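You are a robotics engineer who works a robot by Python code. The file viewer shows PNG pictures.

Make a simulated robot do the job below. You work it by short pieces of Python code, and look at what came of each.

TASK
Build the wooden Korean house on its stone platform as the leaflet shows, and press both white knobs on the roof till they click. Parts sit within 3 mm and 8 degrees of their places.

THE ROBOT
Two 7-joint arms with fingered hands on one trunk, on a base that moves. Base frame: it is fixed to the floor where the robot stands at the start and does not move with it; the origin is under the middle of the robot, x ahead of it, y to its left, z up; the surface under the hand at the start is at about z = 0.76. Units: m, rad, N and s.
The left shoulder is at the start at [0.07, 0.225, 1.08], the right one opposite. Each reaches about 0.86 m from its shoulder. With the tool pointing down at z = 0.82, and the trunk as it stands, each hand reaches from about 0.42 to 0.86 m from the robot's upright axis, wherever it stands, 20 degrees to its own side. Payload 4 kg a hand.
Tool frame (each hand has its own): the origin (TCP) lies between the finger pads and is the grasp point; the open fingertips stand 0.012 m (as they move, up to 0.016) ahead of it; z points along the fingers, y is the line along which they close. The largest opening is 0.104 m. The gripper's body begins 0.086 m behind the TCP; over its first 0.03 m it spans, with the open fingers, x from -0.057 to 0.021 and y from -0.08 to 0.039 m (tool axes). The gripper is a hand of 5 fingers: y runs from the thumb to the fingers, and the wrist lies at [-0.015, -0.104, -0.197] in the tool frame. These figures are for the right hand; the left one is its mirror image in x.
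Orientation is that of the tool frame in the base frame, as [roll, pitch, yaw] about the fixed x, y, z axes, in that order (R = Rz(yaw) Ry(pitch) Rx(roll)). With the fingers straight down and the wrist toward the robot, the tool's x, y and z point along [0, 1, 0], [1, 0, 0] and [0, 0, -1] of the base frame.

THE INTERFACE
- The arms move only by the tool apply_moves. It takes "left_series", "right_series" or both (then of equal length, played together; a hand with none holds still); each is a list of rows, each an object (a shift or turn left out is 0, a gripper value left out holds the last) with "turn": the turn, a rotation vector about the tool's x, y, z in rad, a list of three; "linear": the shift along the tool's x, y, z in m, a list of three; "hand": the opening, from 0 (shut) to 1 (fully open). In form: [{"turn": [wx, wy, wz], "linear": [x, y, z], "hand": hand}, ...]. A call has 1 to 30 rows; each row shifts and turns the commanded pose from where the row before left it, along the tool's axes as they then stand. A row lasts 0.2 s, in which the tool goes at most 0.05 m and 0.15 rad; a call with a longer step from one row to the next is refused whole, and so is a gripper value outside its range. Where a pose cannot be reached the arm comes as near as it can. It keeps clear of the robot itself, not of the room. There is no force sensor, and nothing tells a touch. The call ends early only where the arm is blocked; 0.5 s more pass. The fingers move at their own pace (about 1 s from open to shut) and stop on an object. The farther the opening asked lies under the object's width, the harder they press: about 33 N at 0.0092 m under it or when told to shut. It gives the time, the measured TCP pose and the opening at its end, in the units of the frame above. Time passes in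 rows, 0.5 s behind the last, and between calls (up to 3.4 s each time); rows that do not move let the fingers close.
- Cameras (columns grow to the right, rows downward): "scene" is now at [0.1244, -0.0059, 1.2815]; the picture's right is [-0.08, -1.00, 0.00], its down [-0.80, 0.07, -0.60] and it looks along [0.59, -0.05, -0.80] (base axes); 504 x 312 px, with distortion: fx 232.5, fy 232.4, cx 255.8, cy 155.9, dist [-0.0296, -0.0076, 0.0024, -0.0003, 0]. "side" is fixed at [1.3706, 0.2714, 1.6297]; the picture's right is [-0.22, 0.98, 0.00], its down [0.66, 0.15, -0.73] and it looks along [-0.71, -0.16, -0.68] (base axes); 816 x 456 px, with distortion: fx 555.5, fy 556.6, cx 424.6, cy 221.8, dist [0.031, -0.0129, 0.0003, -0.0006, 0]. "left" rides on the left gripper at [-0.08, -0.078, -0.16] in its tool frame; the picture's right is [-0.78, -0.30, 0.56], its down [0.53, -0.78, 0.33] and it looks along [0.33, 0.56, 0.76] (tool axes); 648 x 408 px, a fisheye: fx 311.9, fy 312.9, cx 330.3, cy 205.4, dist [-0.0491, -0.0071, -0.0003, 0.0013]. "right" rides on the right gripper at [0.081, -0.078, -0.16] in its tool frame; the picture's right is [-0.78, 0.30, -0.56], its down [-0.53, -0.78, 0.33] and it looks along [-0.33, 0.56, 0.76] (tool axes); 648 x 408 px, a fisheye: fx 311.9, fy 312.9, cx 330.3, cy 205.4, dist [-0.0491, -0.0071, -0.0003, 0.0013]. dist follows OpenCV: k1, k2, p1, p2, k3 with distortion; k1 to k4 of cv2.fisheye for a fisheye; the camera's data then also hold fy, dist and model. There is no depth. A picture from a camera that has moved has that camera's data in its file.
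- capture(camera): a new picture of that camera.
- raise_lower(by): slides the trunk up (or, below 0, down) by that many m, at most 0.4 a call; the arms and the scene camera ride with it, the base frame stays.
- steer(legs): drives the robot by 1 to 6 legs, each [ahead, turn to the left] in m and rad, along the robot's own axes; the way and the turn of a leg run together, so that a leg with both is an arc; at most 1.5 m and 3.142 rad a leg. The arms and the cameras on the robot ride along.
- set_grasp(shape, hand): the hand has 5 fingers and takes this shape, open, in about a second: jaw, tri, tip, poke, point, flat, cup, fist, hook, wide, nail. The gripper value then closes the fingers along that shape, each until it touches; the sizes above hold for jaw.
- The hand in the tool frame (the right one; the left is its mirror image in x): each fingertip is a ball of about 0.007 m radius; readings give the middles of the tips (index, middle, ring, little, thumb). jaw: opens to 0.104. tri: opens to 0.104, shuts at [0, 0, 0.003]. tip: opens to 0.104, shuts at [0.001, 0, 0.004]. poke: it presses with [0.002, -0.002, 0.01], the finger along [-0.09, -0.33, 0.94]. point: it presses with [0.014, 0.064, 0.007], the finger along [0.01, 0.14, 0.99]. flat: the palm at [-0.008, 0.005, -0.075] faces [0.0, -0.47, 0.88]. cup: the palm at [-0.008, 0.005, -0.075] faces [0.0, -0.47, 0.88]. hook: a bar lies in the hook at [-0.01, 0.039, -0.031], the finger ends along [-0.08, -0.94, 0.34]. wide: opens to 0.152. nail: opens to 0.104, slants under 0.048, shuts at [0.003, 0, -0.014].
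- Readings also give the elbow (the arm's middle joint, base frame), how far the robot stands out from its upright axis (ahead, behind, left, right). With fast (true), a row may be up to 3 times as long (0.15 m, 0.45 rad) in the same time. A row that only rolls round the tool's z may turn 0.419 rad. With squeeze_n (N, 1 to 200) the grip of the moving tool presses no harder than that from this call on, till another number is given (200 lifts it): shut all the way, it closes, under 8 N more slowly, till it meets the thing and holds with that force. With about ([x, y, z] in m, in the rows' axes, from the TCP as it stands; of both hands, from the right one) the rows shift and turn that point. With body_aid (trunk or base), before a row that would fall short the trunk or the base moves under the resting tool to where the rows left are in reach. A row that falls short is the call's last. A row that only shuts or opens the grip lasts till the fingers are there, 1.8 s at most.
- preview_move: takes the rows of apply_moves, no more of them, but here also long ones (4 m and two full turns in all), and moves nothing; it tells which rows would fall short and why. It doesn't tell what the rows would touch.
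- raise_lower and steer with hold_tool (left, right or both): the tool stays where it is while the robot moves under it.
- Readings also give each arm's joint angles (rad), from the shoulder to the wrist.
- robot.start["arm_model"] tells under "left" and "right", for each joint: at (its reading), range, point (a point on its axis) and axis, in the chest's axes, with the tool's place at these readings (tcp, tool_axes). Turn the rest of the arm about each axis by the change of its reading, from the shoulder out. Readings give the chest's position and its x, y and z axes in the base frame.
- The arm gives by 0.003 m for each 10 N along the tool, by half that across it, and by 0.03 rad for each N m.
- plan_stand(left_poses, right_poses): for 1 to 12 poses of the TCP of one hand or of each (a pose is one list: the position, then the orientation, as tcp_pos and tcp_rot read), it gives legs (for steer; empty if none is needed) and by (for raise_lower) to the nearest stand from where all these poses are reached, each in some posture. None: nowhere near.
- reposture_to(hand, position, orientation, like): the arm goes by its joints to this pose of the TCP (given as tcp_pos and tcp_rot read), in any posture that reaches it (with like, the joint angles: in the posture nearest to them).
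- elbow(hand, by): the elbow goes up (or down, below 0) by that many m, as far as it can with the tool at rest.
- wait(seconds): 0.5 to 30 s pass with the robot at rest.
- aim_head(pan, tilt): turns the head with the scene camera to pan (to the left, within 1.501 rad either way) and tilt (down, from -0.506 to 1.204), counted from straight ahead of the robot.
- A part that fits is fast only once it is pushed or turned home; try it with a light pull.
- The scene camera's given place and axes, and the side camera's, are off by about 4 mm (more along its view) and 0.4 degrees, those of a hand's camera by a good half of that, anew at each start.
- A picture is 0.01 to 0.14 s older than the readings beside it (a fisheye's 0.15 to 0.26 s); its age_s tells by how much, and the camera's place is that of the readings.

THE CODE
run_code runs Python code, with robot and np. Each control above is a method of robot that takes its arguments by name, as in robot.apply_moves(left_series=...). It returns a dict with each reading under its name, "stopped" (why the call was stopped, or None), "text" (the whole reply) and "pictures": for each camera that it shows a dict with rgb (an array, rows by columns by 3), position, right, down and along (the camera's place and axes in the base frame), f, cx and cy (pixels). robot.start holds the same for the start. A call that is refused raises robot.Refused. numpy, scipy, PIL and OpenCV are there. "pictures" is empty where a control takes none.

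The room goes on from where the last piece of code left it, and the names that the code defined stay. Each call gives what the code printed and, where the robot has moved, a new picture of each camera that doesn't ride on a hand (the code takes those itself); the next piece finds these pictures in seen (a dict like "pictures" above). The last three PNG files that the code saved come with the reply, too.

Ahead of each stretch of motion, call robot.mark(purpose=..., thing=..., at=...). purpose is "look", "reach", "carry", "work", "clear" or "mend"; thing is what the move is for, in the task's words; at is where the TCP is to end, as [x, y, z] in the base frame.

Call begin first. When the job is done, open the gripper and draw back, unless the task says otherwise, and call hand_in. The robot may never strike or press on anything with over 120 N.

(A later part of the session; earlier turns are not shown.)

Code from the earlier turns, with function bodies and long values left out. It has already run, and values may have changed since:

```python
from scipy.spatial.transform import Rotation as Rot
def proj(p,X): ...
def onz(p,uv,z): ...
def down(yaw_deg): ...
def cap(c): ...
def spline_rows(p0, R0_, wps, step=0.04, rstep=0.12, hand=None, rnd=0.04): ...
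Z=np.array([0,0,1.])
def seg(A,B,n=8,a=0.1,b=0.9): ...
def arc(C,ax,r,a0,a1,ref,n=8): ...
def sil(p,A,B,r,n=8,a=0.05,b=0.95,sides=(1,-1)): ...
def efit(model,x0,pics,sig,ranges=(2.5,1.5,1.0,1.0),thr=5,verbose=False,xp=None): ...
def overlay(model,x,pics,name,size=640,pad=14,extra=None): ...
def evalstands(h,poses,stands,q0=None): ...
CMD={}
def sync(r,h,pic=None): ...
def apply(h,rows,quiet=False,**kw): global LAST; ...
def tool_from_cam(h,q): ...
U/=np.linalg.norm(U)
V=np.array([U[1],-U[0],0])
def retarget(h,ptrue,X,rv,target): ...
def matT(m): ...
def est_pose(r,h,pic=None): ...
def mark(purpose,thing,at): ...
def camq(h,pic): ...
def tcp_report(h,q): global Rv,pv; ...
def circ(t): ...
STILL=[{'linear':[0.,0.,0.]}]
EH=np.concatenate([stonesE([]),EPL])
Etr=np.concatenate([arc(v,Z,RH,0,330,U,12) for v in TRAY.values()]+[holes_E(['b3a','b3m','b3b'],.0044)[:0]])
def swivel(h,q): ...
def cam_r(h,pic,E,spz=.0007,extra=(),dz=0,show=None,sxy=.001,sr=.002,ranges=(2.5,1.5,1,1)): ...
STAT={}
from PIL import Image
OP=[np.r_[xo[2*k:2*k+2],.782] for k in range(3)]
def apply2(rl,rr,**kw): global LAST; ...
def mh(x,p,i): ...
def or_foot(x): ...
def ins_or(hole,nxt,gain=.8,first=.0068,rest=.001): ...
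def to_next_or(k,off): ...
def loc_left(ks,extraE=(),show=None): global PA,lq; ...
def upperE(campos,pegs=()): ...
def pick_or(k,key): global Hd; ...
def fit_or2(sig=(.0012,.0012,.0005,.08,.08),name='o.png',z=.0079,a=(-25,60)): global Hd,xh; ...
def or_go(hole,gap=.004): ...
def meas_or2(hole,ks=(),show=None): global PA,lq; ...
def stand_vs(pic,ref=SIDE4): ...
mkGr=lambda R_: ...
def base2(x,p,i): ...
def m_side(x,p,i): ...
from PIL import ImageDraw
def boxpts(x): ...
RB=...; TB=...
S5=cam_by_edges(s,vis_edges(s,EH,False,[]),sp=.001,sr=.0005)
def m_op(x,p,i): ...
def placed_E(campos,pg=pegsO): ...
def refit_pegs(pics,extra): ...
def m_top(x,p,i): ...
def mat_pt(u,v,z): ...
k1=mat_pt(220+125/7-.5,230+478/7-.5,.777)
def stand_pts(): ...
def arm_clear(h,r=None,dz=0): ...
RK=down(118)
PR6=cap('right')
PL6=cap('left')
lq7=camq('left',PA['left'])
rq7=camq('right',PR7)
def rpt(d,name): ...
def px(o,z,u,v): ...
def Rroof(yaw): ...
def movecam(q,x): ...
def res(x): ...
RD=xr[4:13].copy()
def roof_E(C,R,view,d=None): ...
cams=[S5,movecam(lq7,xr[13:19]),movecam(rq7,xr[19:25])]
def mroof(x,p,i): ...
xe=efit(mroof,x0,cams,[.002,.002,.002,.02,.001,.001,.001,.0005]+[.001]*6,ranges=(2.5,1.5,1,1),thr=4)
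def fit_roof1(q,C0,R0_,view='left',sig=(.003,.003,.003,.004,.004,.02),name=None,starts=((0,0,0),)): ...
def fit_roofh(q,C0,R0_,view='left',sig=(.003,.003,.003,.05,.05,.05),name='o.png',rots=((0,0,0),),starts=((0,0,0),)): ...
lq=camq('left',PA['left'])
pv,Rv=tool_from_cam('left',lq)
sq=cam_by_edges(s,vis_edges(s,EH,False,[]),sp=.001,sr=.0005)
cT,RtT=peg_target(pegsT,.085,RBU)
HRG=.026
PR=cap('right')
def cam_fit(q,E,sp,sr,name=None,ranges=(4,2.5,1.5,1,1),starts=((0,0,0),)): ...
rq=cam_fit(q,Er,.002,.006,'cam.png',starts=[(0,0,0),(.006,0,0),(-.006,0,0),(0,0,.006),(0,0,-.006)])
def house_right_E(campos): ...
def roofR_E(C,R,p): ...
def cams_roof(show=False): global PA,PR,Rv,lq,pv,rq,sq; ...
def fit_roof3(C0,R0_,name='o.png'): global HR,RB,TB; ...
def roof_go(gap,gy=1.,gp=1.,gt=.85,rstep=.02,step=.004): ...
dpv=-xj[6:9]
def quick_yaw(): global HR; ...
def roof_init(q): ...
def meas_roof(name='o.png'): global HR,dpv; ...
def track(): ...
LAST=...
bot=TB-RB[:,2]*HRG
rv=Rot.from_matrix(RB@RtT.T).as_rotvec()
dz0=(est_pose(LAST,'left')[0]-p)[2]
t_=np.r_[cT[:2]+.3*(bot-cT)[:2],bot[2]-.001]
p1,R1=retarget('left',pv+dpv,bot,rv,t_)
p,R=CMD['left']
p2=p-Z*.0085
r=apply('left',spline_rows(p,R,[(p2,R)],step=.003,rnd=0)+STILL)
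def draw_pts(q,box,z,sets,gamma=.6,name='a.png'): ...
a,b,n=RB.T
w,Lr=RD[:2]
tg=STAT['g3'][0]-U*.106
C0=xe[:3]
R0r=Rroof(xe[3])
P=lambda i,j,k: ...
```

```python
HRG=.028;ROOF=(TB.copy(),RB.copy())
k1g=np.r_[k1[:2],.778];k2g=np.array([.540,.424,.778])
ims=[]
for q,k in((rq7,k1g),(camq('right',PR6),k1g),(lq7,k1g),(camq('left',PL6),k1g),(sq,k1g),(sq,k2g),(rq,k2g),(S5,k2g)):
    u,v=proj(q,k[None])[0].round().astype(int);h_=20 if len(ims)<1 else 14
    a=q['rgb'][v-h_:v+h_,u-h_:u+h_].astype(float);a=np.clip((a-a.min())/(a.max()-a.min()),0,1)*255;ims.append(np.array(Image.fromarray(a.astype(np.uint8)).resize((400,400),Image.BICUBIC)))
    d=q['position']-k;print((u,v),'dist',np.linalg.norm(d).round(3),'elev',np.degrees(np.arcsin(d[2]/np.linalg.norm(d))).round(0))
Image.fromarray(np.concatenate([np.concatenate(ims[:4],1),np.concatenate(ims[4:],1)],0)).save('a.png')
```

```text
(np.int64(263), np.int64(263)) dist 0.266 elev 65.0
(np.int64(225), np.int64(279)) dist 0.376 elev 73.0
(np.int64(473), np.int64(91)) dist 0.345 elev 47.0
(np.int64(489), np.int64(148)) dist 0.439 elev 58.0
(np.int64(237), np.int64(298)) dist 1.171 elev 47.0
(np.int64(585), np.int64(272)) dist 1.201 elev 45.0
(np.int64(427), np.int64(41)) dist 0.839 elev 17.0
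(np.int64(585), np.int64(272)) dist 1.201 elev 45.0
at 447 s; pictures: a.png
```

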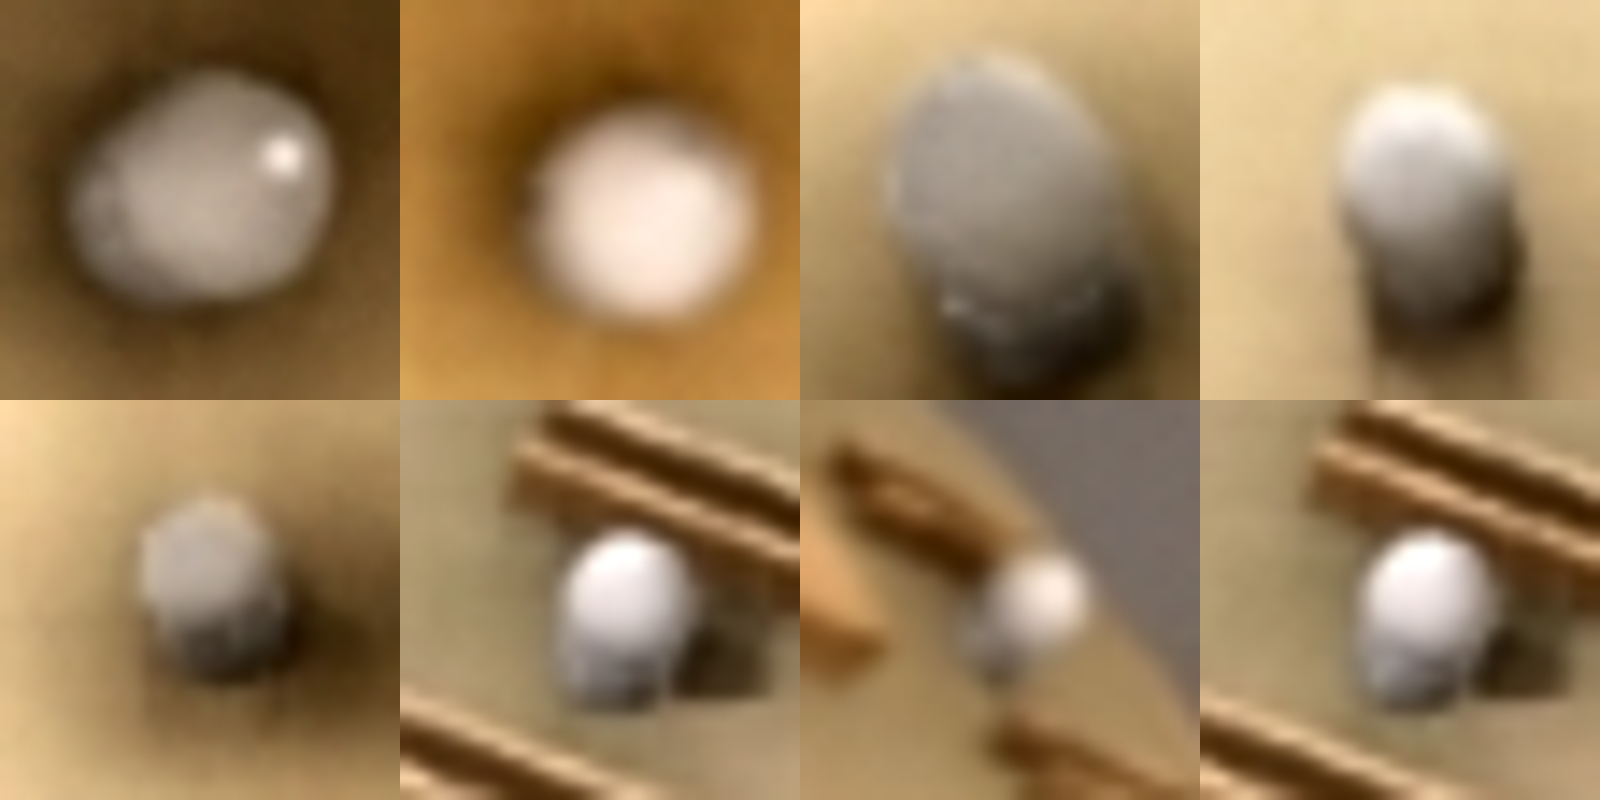

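```python
def knob_E(B,ax,p,ks,head=(-105,105),collar=(-65,65),sides=(1,-1),nh=18):
    rc,hc,he,re,rz=ks;C=B+ax*he;M=np.eye(3)*re+(rz-re)*np.outer(ax,ax);c=np.linalg.solve(M,p['position']-C);d=np.linalg.norm(c);v=c/d
    e1=ax-v*(ax@v);e1/=np.linalg.norm(e1);e2=np.cross(v,e1);t=np.radians(np.linspace(*head,nh))[:,None];rho=np.sqrt(1-1/d**2)
    X=(v/d+rho*(np.cos(t)*e1+np.sin(t)*e2))@M+C;T=(-np.sin(t)*e1+np.cos(t)*e2)@M;T/=np.linalg.norm(T,axis=1)[:,None]
    o=[np.c_[X,T]]
    if collar: o.append(arc(B,ax,rc,*collar,p['position']-B,9))
    if sides: o.append(sil(p,B,B+ax*hc,rc,3,.1,.55,sides))
    return np.concatenate(o)
rq7c=cams[2];lq7c=cams[1]
P_=[rq7c,lq7c,S5,S5]
def mk(x,p,i): return knob_E(np.r_[(x[:2] if i<3 else x[2:4])+(x[9:11] if i==0 else x[11:13] if i==1 else 0),.767],Z,p,x[4:9])
x0=np.r_[k1[:2],.540,.424,.0078,.009,.018,.0092,.0105,0,0,0,0];best=None
for dx in(0,.002,.004,.006):
  for dx2 in(0,.003,.006):
    x=efit(mk,x0+np.r_[dx,0,dx2,0,np.zeros(9)],P_,[.005]*4+[.001,.0001,.003,.001,.002]+[.0007]*4,ranges=(3,2,1,1),thr=3,xp=x0);sc=sum((q[0] or 1)+2*(1-q[1]/q[2]) for q in efit.rms)
    if best is None or sc<best[0]: best=(sc,x,efit.rms,efit.sd)
xk=best[1];print(xk[:4].round(4),(xk[4:]*1000).round(2),best[2],(best[3]*1000).round(2));overlay(mk,xk,P_,'o.png',size=450,pad=8);KS=xk[4:9]
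for nm,uv in(('A',((581.5,258.5),(608.5,269.5))),('B',((569.5,281),(598.5,292.5)))):
    a,b=[onz(S5,np.array(q_),.777).ravel() for q_ in uv];d=(b-a)/np.linalg.norm(b-a);n=np.array([-d[1],d[0],0]);print(nm,a.round(3),b.round(3),np.degrees(np.arctan2(d[1],d[0])).round(1),'knob dist',((np.r_[xk[2:4],.777]-a)@n).round(4))
draw_pts(S5,(555,245,625,325),14,[],gamma=1,name='b.png')
```

```text
[ 0.7549 -0.2455  0.5435  0.427 ] [ 7.91  9.   14.48  9.05 11.58  0.6   0.59 -0.19  0.69] [(0.18, 31, 33), (0.19, 30, 33), (0.11, 33, 33), (0.12, 32, 33)] [0.23 0.2  0.35 0.19 0.1  0.1  0.66 0.09 0.94 0.25 0.28 0.32 0.28]
A [0.502 0.417 0.777] [0.522 0.472 0.777] 70.0 knob dist -0.0354
B [0.572 0.394 0.777] [0.59  0.451 0.777] 72.3 knob dist 0.0369
at 447 s; pictures: o.png, b.png
```

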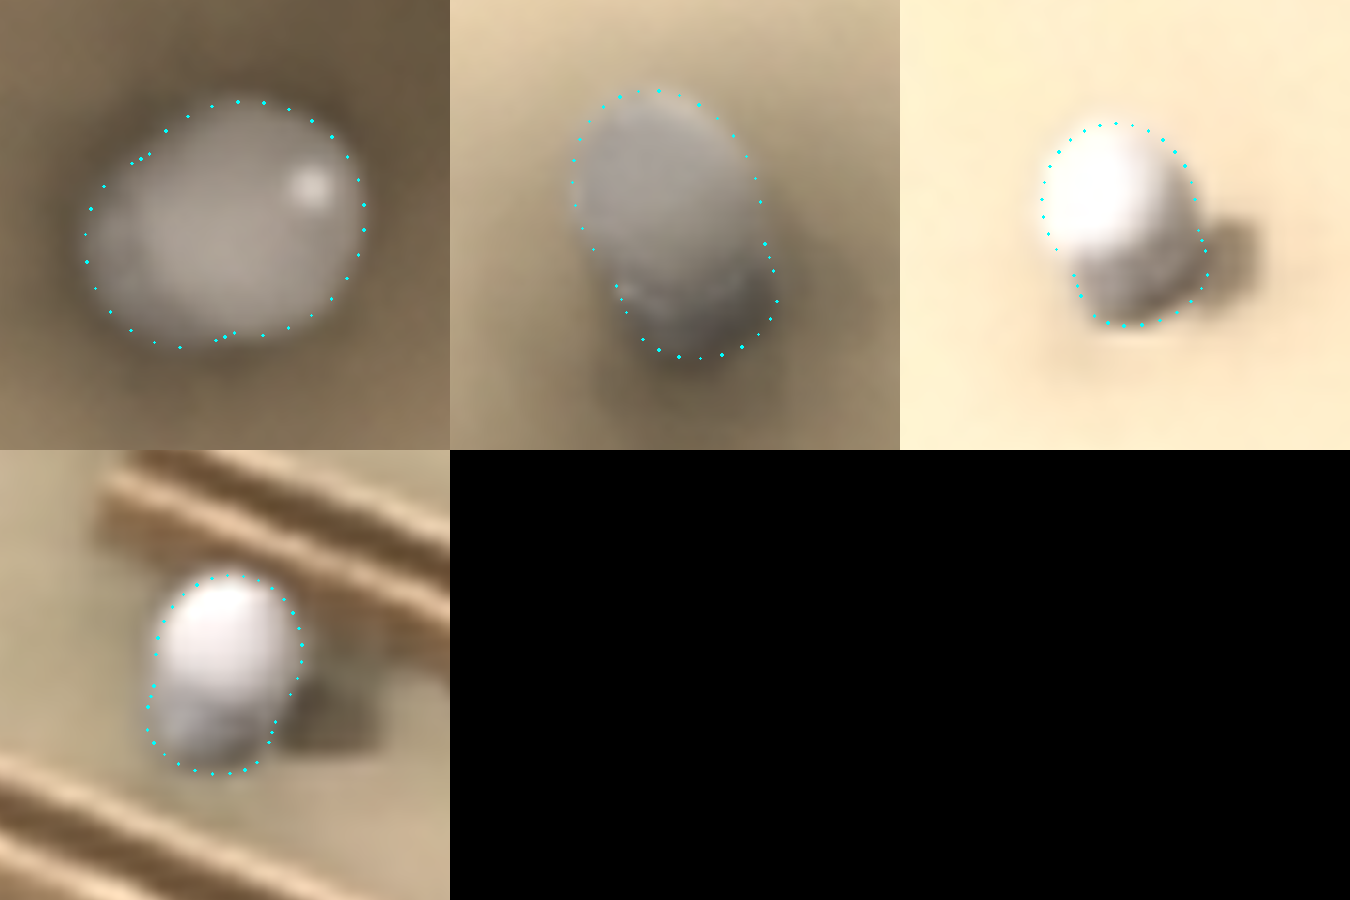

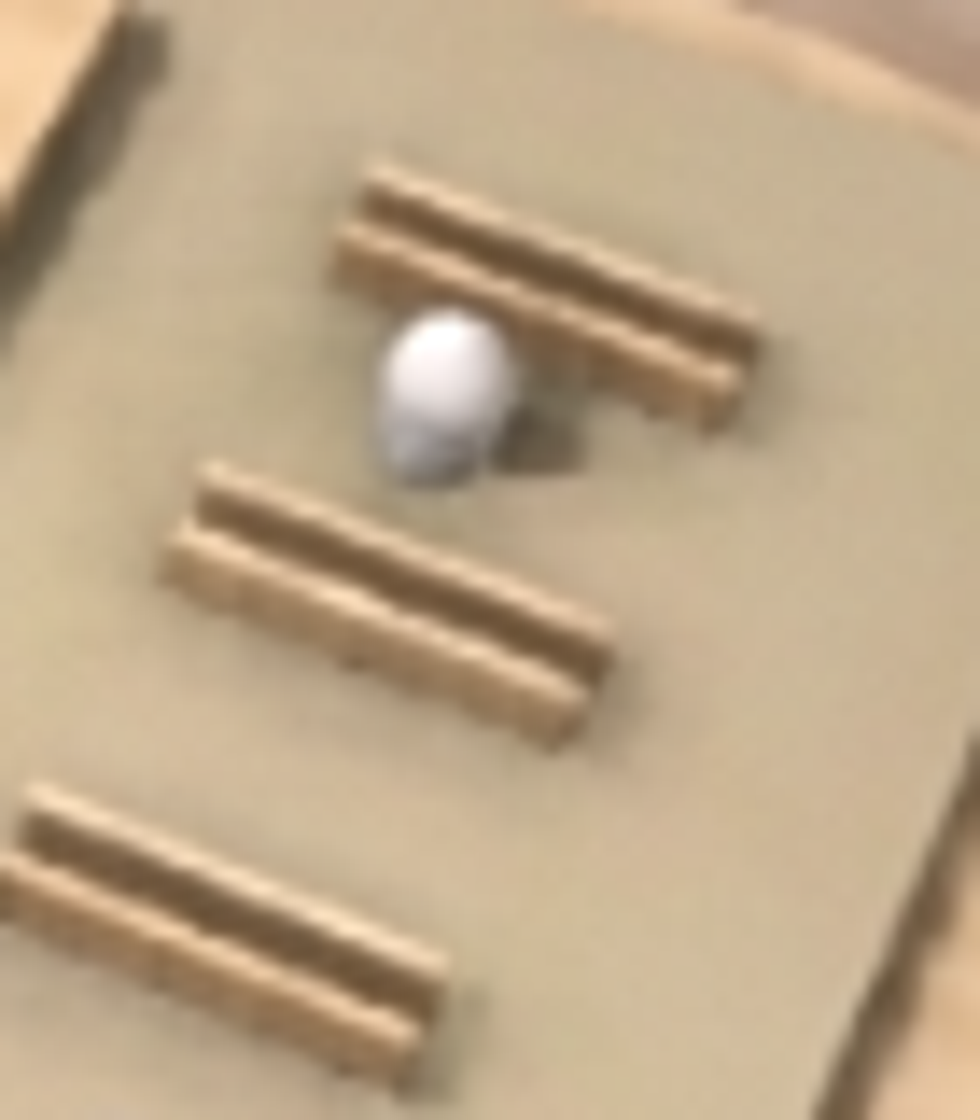

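```python
K1=np.r_[xk[:2],.767];K2=np.r_[xk[2:4],.767]
PINS={'R':TB-RB[:,0]*RD[7],'L':TB+RB[:,0]*RD[7]};print(PINS)
st=[(.2257,.0497,np.degrees(.354),z) for z in (1.29,1.33,1.37)]
for yaw in(35,50,65):
    m,Q,P=evalstands('left',[(K2+Z*.018,down(yaw)),(K2+Z*.08,down(yaw)),(K2+Z*.2,down(yaw))],st,LAST['left_joint angles']);print(yaw,m.round(2).T.tolist(),Q[0,0].round(2),swivel('left',Q[0,0])[0])
for yaw in(-28,-10,10,30):
    m,Q,P=evalstands('left',[(PINS['L']+Z*.016,down(yaw)),(PINS['L']+Z*.06,down(yaw))],st,LAST['left_joint angles']);print(yaw,m.round(2).T.tolist(),Q[2,0].round(2))
for yaw in(90,105,118):
    m,Q,P=evalstands('right',[(PINS['R']+Z*.016,down(yaw)),(PINS['R']+Z*.06,down(yaw))],st,LAST['right_joint angles']);print(yaw,m.round(2).T.tolist(),Q[2,0].round(2),swivel('right',Q[2,0])[0])
```

```text
{'R': array([0.76860688, 0.17399068, 0.97988059]), 'L': array([0.86689268, 0.36237756, 0.979305  ])}
35 [[0.59, 0.72, 0.86], [0.41, 0.52, 0.65], [0.16, 0.23, 0.32]] [ 0.21  0.84 -0.95  1.92  0.   -1.15  1.37] 68.0
50 [[0.61, 0.74, 0.86], [0.43, 0.54, 0.67], [0.18, 0.25, 0.34]] [ 0.14  0.71 -0.84  1.9  -0.08 -1.36  1.48] 56.0
65 [[0.48, 0.6, 0.71], [0.29, 0.41, 0.54], [0.2, 0.2, 0.22]] [ 0.05  0.51 -0.65  1.86 -0.21 -1.53  1.49] 39.0
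-28 [[0.45, 0.38, 0.28], [0.5, 0.46, 0.39]] [ 1.1   0.2  -1.05  0.73  1.27 -0.9  -0.53]
-10 [[0.61, 0.55, 0.47], [0.65, 0.61, 0.56]] [ 1.08  0.25 -1.13  0.92  0.98 -0.86  0.06]
10 [[0.68, 0.63, 0.55], [0.72, 0.69, 0.63]] [ 1.07  0.24 -1.18  1.    0.67 -0.96  0.62]
30 [[0.64, 0.6, 0.52], [0.66, 0.64, 0.61]] [ 1.09  0.17 -1.22  0.97  0.49 -1.13  1.05]
90 [[0.91, 0.95, 0.98], [0.87, 0.9, 0.95]] [ 0.94  0.58 -1.17  1.5   1.34 -0.97 -0.49] 69.0
105 [[0.83, 0.86, 0.9], [0.79, 0.82, 0.86]] [ 0.95  0.51 -1.12  1.37  1.5  -1.11 -0.86] 66.0
118 [[0.71, 0.74, 0.77], [0.67, 0.71, 0.74]] [ 0.99  0.45 -1.12  1.24  1.61 -1.24 -1.14] 65.0
at 447 s; pictures: none, as the robot has not moved
```

```python
def fit_knob_stand(q,K,name=None,zs=.0005):
    m=lambda x,p,i: knob_E(x[:3],Z,p,KS);best=None
    for dx in(0,.002,-.002):
      for dy in(0,.002,-.002):
        x=efit(m,K+[dx,dy,0],[q],[.005,.005,zs],ranges=(3,2,1,1),thr=3,xp=K);mm=efit.rms[0];sc=(mm[0] or 1)+2*(1-mm[1]/mm[2])
        if best is None or sc<best[0]: best=(sc,x,efit.rms)
    if name: overlay(m,best[1],[q],name,size=500,pad=14)
    print('knob',best[1].round(4),best[2]);return best[1]
q=camq('right',PR);kk=fit_knob_stand(q,K1,'o.png');pr,Rr=tool_from_cam('right',q);pc,Rc=CMD['right'];print('tcp-cmd',(pr-pc)*1000)
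gR=kk+Z*.0165-RK@np.array([0,.0005,0])-(pr-pc)+Z*.0005;print(gR)
rr=spline_rows(pc,Rc,[(gR+Z*.045,RK),(gR+Z*.014,RK)],step=.013,rnd=.01,hand=.33)+spline_rows(gR+Z*.014,RK,[(gR,RK)],step=.005,rnd=0)+STILL
p,R=CMD['left'];mark('clear','roof',p+Z*.04)
r=apply('left',[{'linear':[float(v) for v in R.T@(Z*.002)]},{'hand':.34}]+spline_rows(p+Z*.002,R,[(p+Z*.012,R)],step=.01,rnd=0)+spline_rows(p+Z*.012,R,[(p+Z*.035,R)],step=.012,rnd=0)+STILL)
cams_roof();A,Ra=ROOF
Cl,Rl=fit_roofh(lq,A,Ra,name=None,sig=(.003,.003,.004,.01,.01,.02),starts=((0,0,0),(0,0,.003),(0,0,-.003),(-.002,.001,0)),rots=[(0,0,a) for a in(0,.012,-.012)])
xj=fit_roof3(Cl,Rl,'a.png');print(TB)
```

```text
knob [ 0.7552 -0.2451  0.7673] [(0.18, 33, 33)]
tcp-cmd [-1.38420421  0.78430739  0.47265362]
[ 0.7568399  -0.24631882  0.78383504]
t 449.2 cmd [0.8179 0.269  1.011 ] dev(mm) [ 0.8 -1.7 -0.1] rot(mrad) [-3. -7. -1.] open 0.0351 stopped None q [1.21, 0.38, -1.28, 1.37, 1.11, -0.94, 0.11]
cam [ 0.8  0.6 -0.7 -4.  -1.3  1.5] [(0.29, 110, 121)]
side cam shift [-0.3 -0.2  0.1] turn [-0.   0.1  0. ] [(0.1, 59, 71)]
roof fit [0.5 0.7 0.7] [ 0.35 -0.13 -0.15] [(0.12, 59, 59)] sd [0.2 0.1 0.3 5.1 7.  2.6]
joint [-0.5 -0.7 -1.1 -6.1 -5.1  4.2  0.5  0.7  1.1  3.8  0.9 -3.9] [(0.1, 67, 68), (0.12, 59, 59), (0.2, 19, 21)] sd [0.2 0.1 0.3 4.2 7.  1.7]
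hole -1 off U,V (mm) -0.86 2.3 above peg top -13.0
hole 0 off U,V (mm) -0.4 0.44 above peg top -13.3
hole 1 off U,V (mm) -0.08 -0.83 above peg top -13.6
roll,pitch,yaw deg [-0.37  0.2   0.52]
[0.81773671 0.26820516 0.97922089]
at 449 s; pictures: scene, side, o.png, a.png
```

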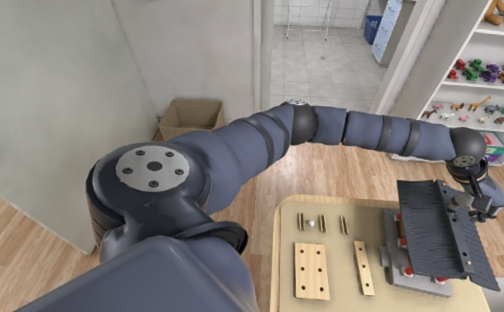

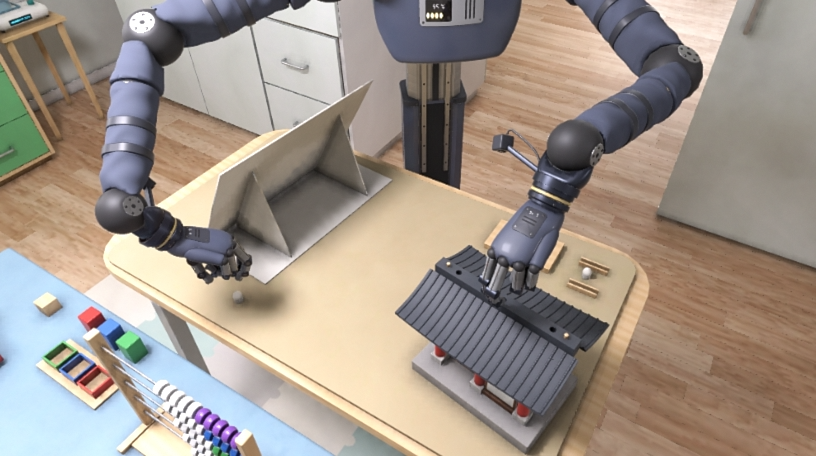

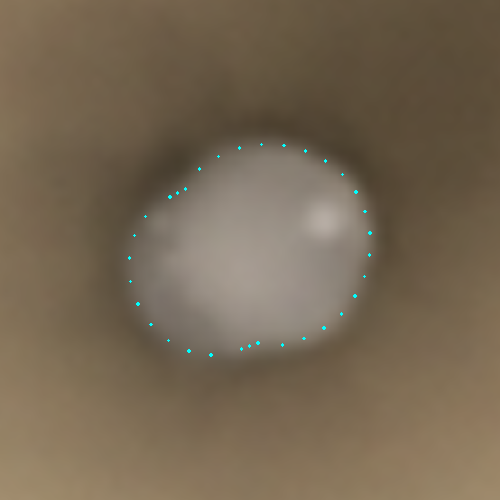

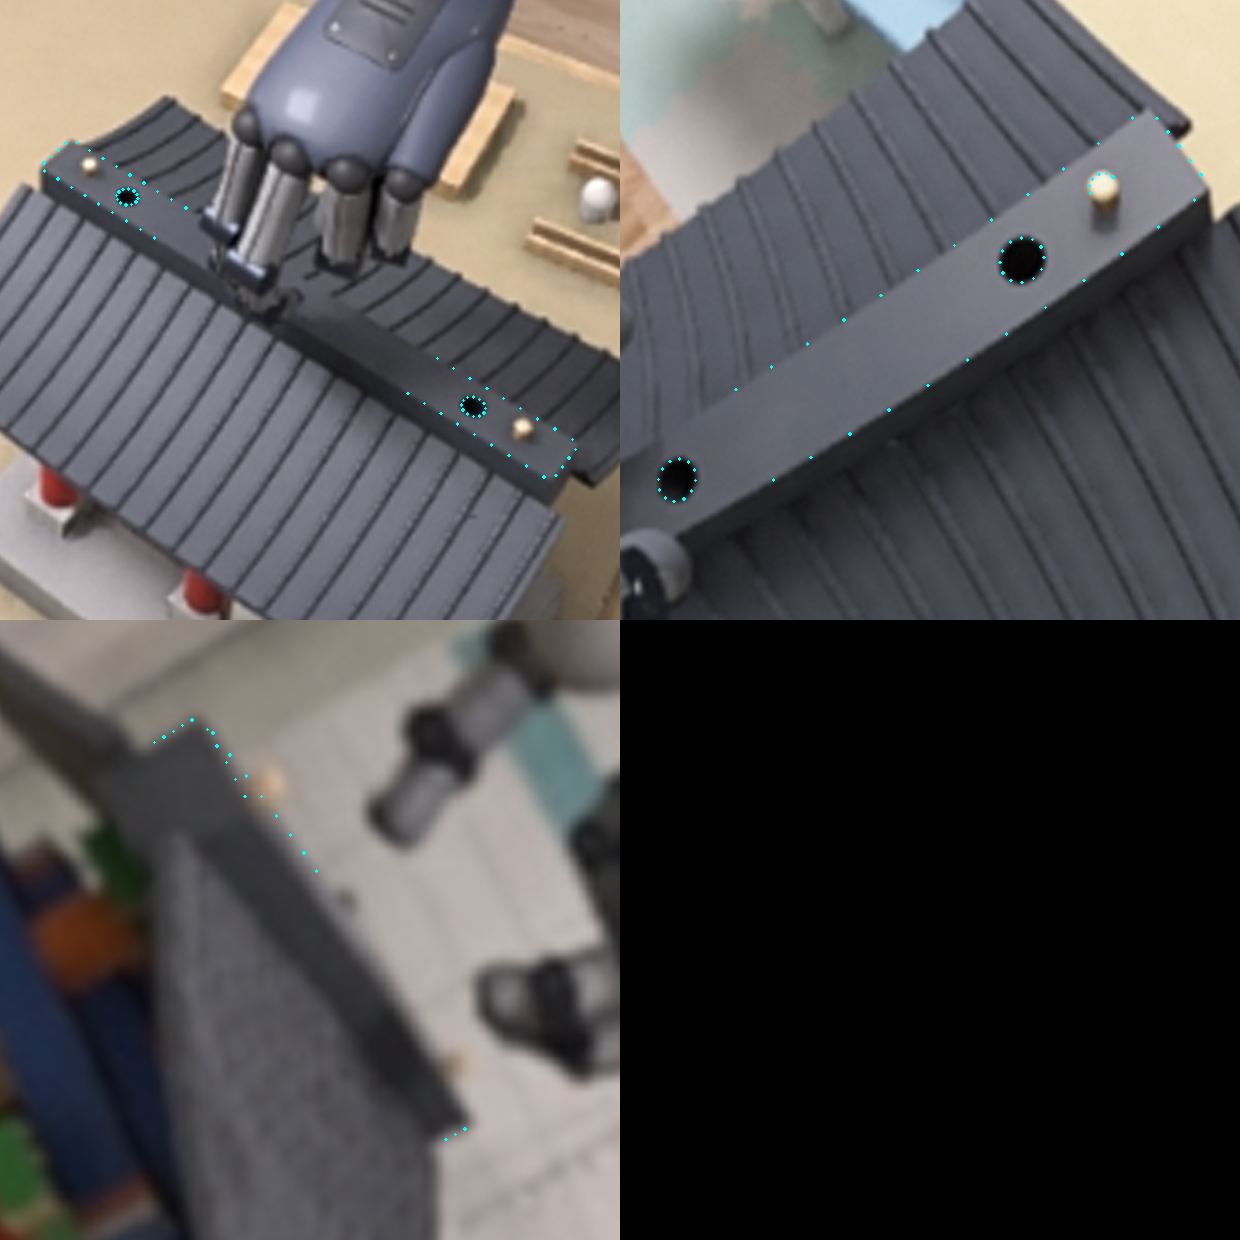

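```python
ROOF=(TB.copy(),RB.copy());PINS={'R':TB-RB[:,0]*RD[7],'L':TB+RB[:,0]*RD[7]}
RL2=down(55);hL=K2+Z*.062
p,R=CMD['left']
rl=spline_rows(p,R,[(p+np.array([-.025,.015,.015]),R),(np.array([.66,.37,1.0]),down(15)),(hL+np.array([.015,-.005,.09]),RL2),(hL+Z*.012,RL2)],step=.04,rnd=.035,hand=.3)+spline_rows(hL+Z*.012,RL2,[(hL,RL2)],step=.006,rnd=0)+STILL
print(len(rl),len(rr));rr2=[{'linear':[0.,0.,0.]}]*max(0,len(rl)-len(rr))+rr
t=robot.preview_move(left_series=rl,right_series=rr2)['text'];assert 'every row is in reach' in t,t
mark('reach','white knob',hL)
r=apply2(rl,rr2);print(arm_clear('right'))
PL=cap('left');PR=cap('right');SIDE7=cap('side')
q=camq('right',PR);kk=fit_knob_stand(q,kk,'a.png',zs=.002);pr,Rr=tool_from_cam('right',q);dR=Rr.T@(kk-pr);print('R knob in tool',dR*1000)
q=camq('left',PL);k2=fit_knob_stand(q,K2,'b.png',zs=.001);pl,Rl_=tool_from_cam('left',q);dL=Rl_.T@(k2-pl);print('L knob in tool',dL*1000,(pl-CMD['left'][0])*1000)
Image.fromarray(np.concatenate([PL['rgb'],PR['rgb']],1)).save('c.png')
```

```text
19 9
left t 453.2 cmd [0.5435 0.427  0.829 ] dev(mm) [2.7 0.3 0. ] rot [-2. -1. -9.] open 0.0319 stopped None [0.62, 0.87, -1.35, 2.01, 0.17, -1.51, 1.84]
right t 453.2 cmd [ 0.7568 -0.2463  0.7838] dev(mm) [-0.2  1.5 -2.4] rot [ 0.  1. -3.] open 0.0345 stopped None [0.81, 1.09, -1.47, 0.98, 2.29, -1.19, -2.2]
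{'upper': np.float64(0.143), 'fore': np.float64(0.053), 'hand': np.float64(0.093), 'cam': np.float64(0.057)}
knob [ 0.7572 -0.2463  0.7698] [(0.26, 29, 33)]
R knob in tool [ 0.92532642 -1.34167082 13.9972645 ]
knob [0.5426 0.4269 0.7646] [(0.28, 31, 33)]
L knob in tool [ 3.32710887 -2.49264283 64.52353865] [3.20650577 0.06356079 0.1052128 ]
at 453 s; pictures: scene, side, a.png, b.png, c.png
```

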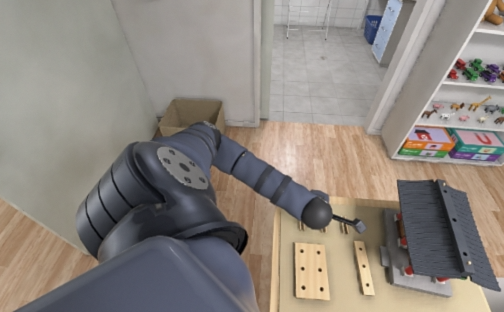

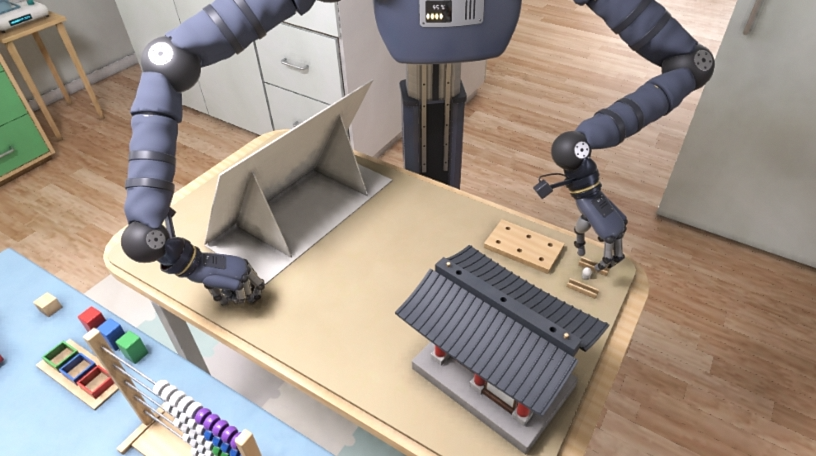

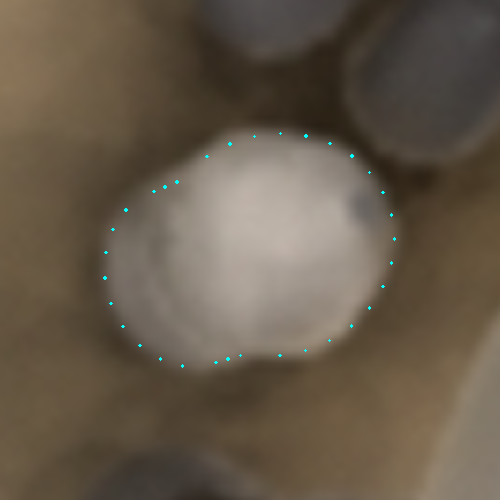

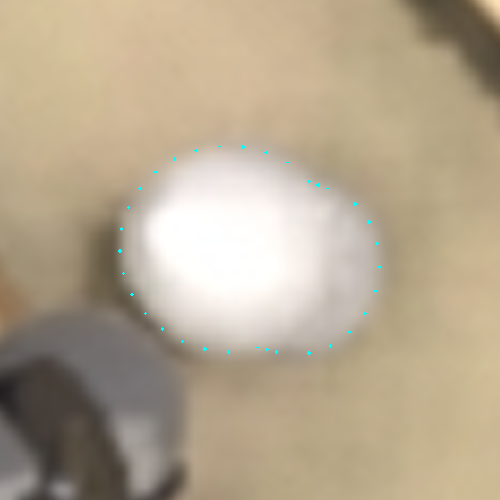

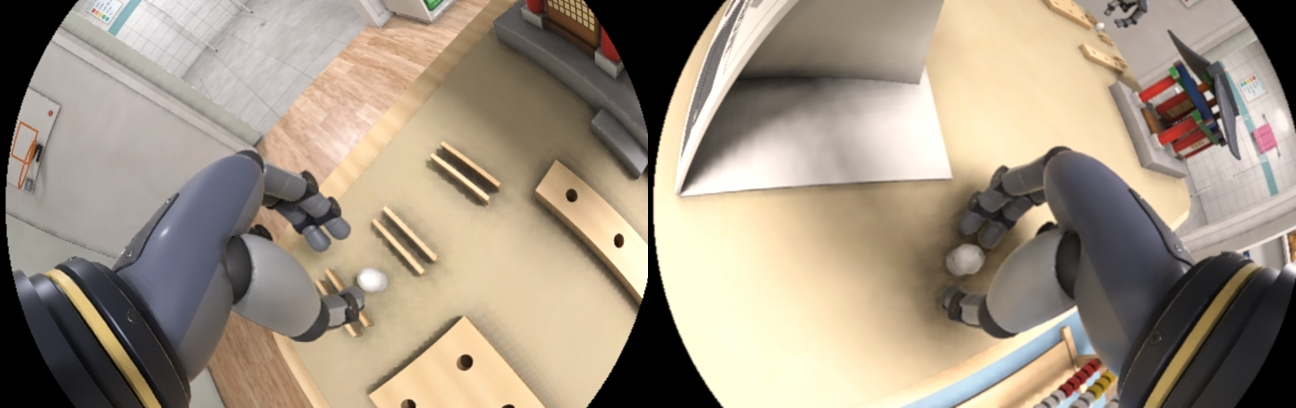

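```python
Eo=np.concatenate([arc(o,Z,.0046,0,330,U,12) for o in OP])
q=cam_r('left',PL,np.concatenate([EH,Etr,Eo]),sxy=.002,spz=.002,sr=.004,ranges=(4,2.5,1.5,1,1),show='cam.png');tcp_report('left',q)
k2=fit_knob_stand(q,K2,None,zs=.0001)
pc,Rc=CMD['left'];gL=k2+Z*.0175-RL2@np.array([0,.0012,0])-(pv-pc)*np.array([1,1,.5])+Z*.0007;print(gL)
rl=spline_rows(pc,Rc,[(gL+Z*.032,RL2),(gL+Z*.012,RL2)],step=.012,rnd=.005)+spline_rows(gL+Z*.012,RL2,[(gL,RL2)],step=.005,rnd=0)+STILL
rr=[{'linear':[.0006,-.0016,-.0013]}]
mark('reach','white knob',gL)
r=apply2(rl,rr)
PL=cap('left');PR=cap('right')
q=camq('right',PR);pr,Rr=tool_from_cam('right',q);kk=fit_knob_stand(q,np.r_[kk[:2],.7682],'a.png',zs=.0005);dR=Rr.T@(kk-pr);print('R knob in tool',dR*1000)
q=cam_r('left',PL,np.concatenate([EH,Etr,Eo]),sxy=.002,spz=.002,sr=.004,ranges=(4,2.5,1.5,1,1));tcp_report('left',q);k2=fit_knob_stand(q,k2,'b.png',zs=.0001);dL=Rv.T@(k2-pv);print('L knob in tool',dL*1000)
```

```text
left tcp shift [ 1.4 -0.1  3.5] turn [ 6.5 11.2  2. ] [(0.23, 59, 62)]
tcp [0.5477 0.4272 0.8325] minus cmd (mm) [4.2 0.2 3.5] [ 5.5 11.5 -6.7]
knob [0.5428 0.4279 0.767 ] [(0.27, 31, 33)]
[0.53791054 0.42673627 0.78343499]
left t 454.6 cmd [0.5379 0.4267 0.7834] dev(mm) [ 2.7  1.7 -0.7] rot [-0.  0. -9.] open 0.0319 stopped None [0.55, 0.83, -1.37, 1.89, 0.09, -1.42, 1.88]
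right t 454.6 cmd [ 0.7571 -0.248   0.7851] dev(mm) [-0.1  1.7 -1.3] rot [-0. -1. -3.] open 0.0345 stopped None [0.81, 1.1, -1.47, 0.99, 2.29, -1.19, -2.2]
knob [ 0.7569 -0.2461  0.7689] [(0.2, 29, 33)]
R knob in tool [-0.34972439  0.32545078 16.30487175]
left tcp shift [1.  0.2 3.4] turn [-1.4  2.8  0.7] [(0.2, 28, 31)]
tcp [0.5416 0.4286 0.7861] minus cmd (mm) [3.7 1.9 2.7] [-1.   4.1 -7.9]
knob [0.5429 0.4272 0.767 ] [(0.31, 30, 33)]
L knob in tool [-1.93826231 -0.39099148 19.16602054]
at 455 s; pictures: scene, side, cam.png, a.png, b.png
```

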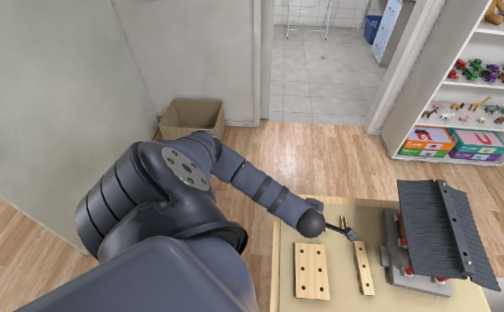

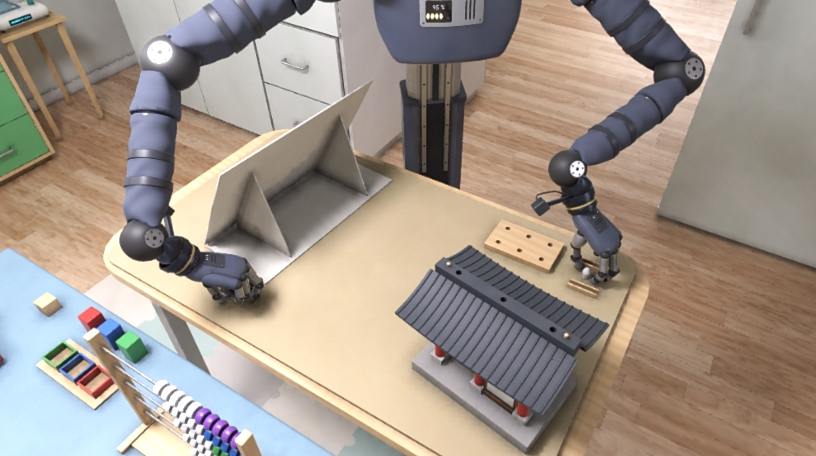

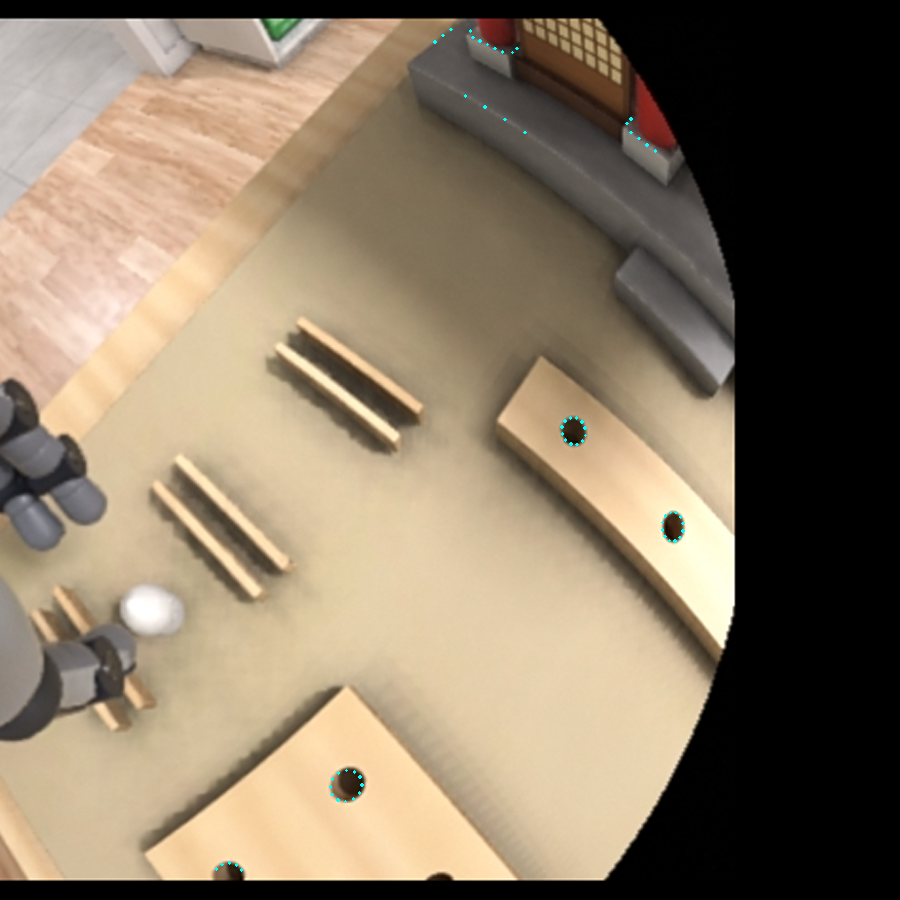

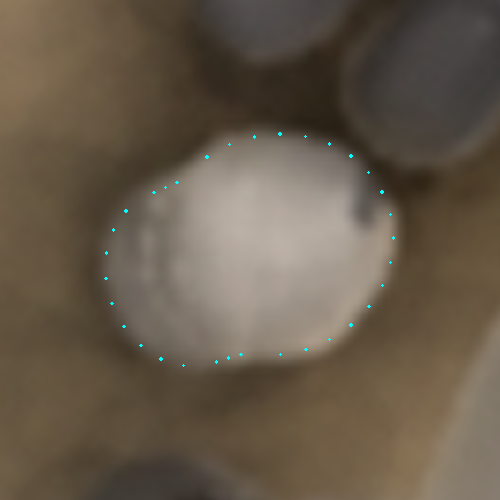

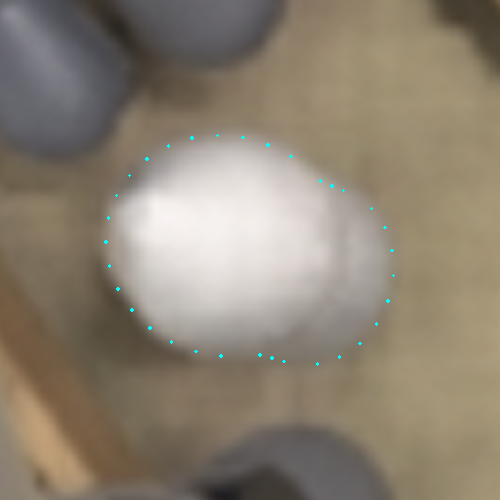

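```python
REFK={'left':(q,k2.copy(),dL.copy(),Rv.copy()),'right':(camq('right',PR),kk.copy(),dR.copy(),Rr.copy())}
mark('reach','white knob',CMD['left'][0])
r=apply2([{'linear':[-.0012,-.0009,.0012],'hand':.25},{'hand':0.}],[{'hand':.25},{'hand':0.}],squeeze_n=12)
for h in('left','right'): print(h,r[h+'_fingertips'],circ(r[h+'_fingertips']))
PL=cap('left');PR=cap('right')
a=np.concatenate([PL['rgb'][222:302,300:390],PR['rgb'][222:302,270:360]],1);Image.fromarray(a).resize((1620,720),Image.BICUBIC).save('a.png')
```

```text
left t 456.7 cmd [0.5384 0.4253 0.7822] dev(mm) [2.4 1.9 0.3] rot [-2. -1. -9.] open 0.0092 stopped None [0.55, 0.82, -1.37, 1.88, 0.09, -1.42, 1.88]
right t 456.7 cmd [ 0.7571 -0.248   0.7851] dev(mm) [ 0.1  1.3 -1.3] rot [-0. -1. -3.] open 0.0108 stopped None [0.81, 1.1, -1.47, 0.99, 2.29, -1.19, -2.2]
left [[-0.009, 0.0099, 0.0042], [0.0093, 0.0084, 0.0036], [0.025, -0.0067, -0.0615], [0.0352, -0.0081, -0.067], [0.0001, -0.0139, 0.003]] (array([-0.00064467, -0.00054502]), np.float64(0.013375723009808542))
right [[0.0088, 0.01, 0.0036], [-0.0087, 0.0096, 0.0043], [-0.0249, -0.0069, -0.06], [-0.0362, -0.007, -0.0657], [0.0018, -0.0152, 0.0017]] (array([ 0.00030169, -0.00121158]), np.float64(0.014068431894682099))
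at 457 s; pictures: scene, side, a.png
```

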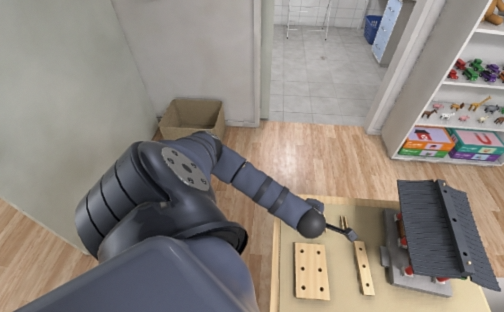

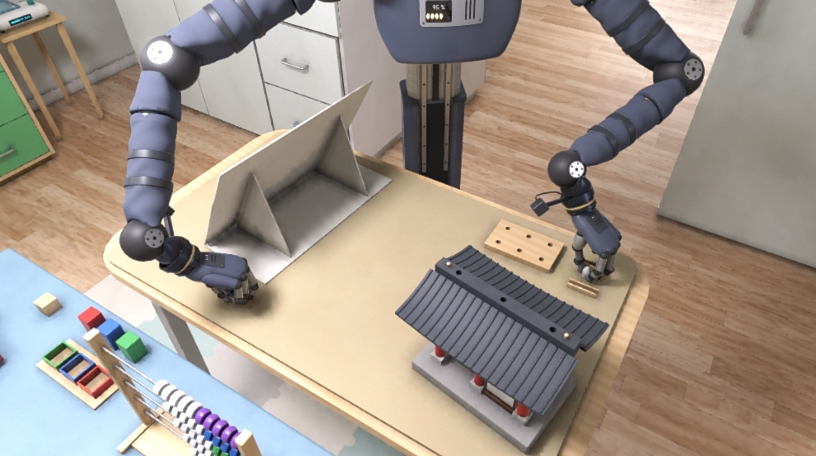

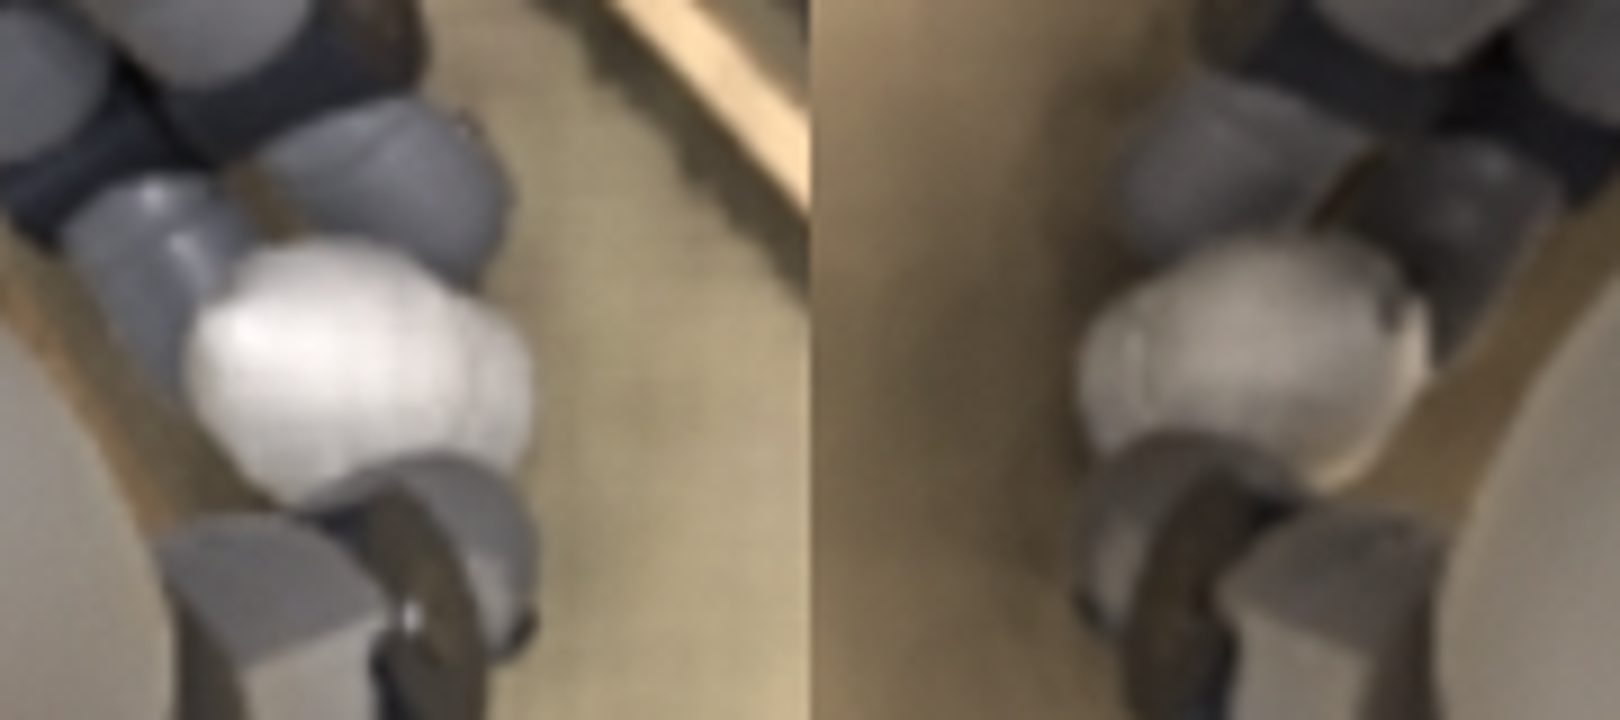

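```python
mark('carry','white knobs',PINS['L']+Z*.044)
r=robot.raise_lower(by=.08);LAST=r;sync(r,'right');sync(r,'left');print(CMD['left'][0],CMD['right'][0],r['chest position'],r['stopped'],circ(r['left_fingertips']),circ(r['right_fingertips']))
RLk=down(15);RRk=down(112)
eL=PINS['L']+Z*(.026+.018)-RLk@np.array([-.0006,-.0005,0]);eR=PINS['R']+Z*(.026+.016)-RRk@np.array([.0003,-.0012,0])
p,R=CMD['left'];rl=spline_rows(p,R,[(p+np.array([.03,0,.10]),R),(np.array([.70,.39,1.05]),down(30)),(eL+np.array([-.03,.005,.035]),RLk),(eL+Z*.012,RLk)],step=.036,rnd=.03)+spline_rows(eL+Z*.012,RLk,[(eL,RLk)],step=.006,rnd=0)+STILL*2
p,R=CMD['right'];rr=spline_rows(p,R,[(p+np.array([.025,.02,.07]),R),(np.array([.80,-.12,1.06]),R),(np.array([.785,.05,1.075]),RRk),(eR+np.array([0,-.025,.035]),RRk),(eR+Z*.012,RRk)],step=.042,rnd=.03)+spline_rows(eR+Z*.012,RRk,[(eR,RRk)],step=.006,rnd=0)+STILL*2
print(len(rl),len(rr));n=max(len(rl),len(rr));z0=[{'linear':[0.,0.,0.]}]
t=robot.preview_move(left_series=rl+z0*(n-len(rl)),right_series=rr+z0*(n-len(rr)))['text'];assert 'every row is in reach' in t,t
r=apply2(rl,rr);print(arm_clear('right'),r['right_elbow'])
PL=cap('left');PR=cap('right');PS=cap('side');stand_vs(PS)
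Image.fromarray(np.concatenate([PL['rgb'],PR['rgb']],1)).save('c.png')
a=np.concatenate([PL['rgb'][212:312,300:420],PR['rgb'][212:312,240:360]],1);Image.fromarray(a).resize((1680,700),Image.BICUBIC).save('a.png')
```

```text
[0.5405616  0.42779726 0.86187082] [ 0.75628081 -0.24741817  0.86318222] [0.2252, 0.0497, 1.3699] None (array([-0.00064467, -0.00054502]), np.float64(0.013375723009808542)) (array([-0.00045299, -0.00118474]), np.float64(0.01451606879998671))
18 19
left t 462.4 cmd [0.8671 0.3632 1.0228] dev(mm) [ 0.6 -0.6  1.2] rot [ 7. -5.  5.] open 0.0086 stopped None [1.15, 0.25, -1.26, 1.04, 0.68, -1.03, 0.78]
right t 462.4 cmd [0.7686 0.1752 1.0216] dev(mm) [0.5 0.4 0.9] rot [ 3. -3. -0.] open 0.0103 stopped None [1.25, 0.54, -1.51, 1.32, 1.87, -1.0, -1.02]
{'upper': np.float64(0.197), 'fore': np.float64(0.207), 'hand': np.float64(0.365), 'cam': np.float64(0.326)} [0.6853, -0.1835, 1.2756]
stand px shift vs ref [([-1.1799999475479126, 1.9299999475479126], 0.863), ([-0.27000001072883606, 0.8999999761581421], 0.965), ([1.2999999523162842, 1.659999966621399], 0.834), None]
at 462 s; pictures: scene, side, c.png, a.png
```

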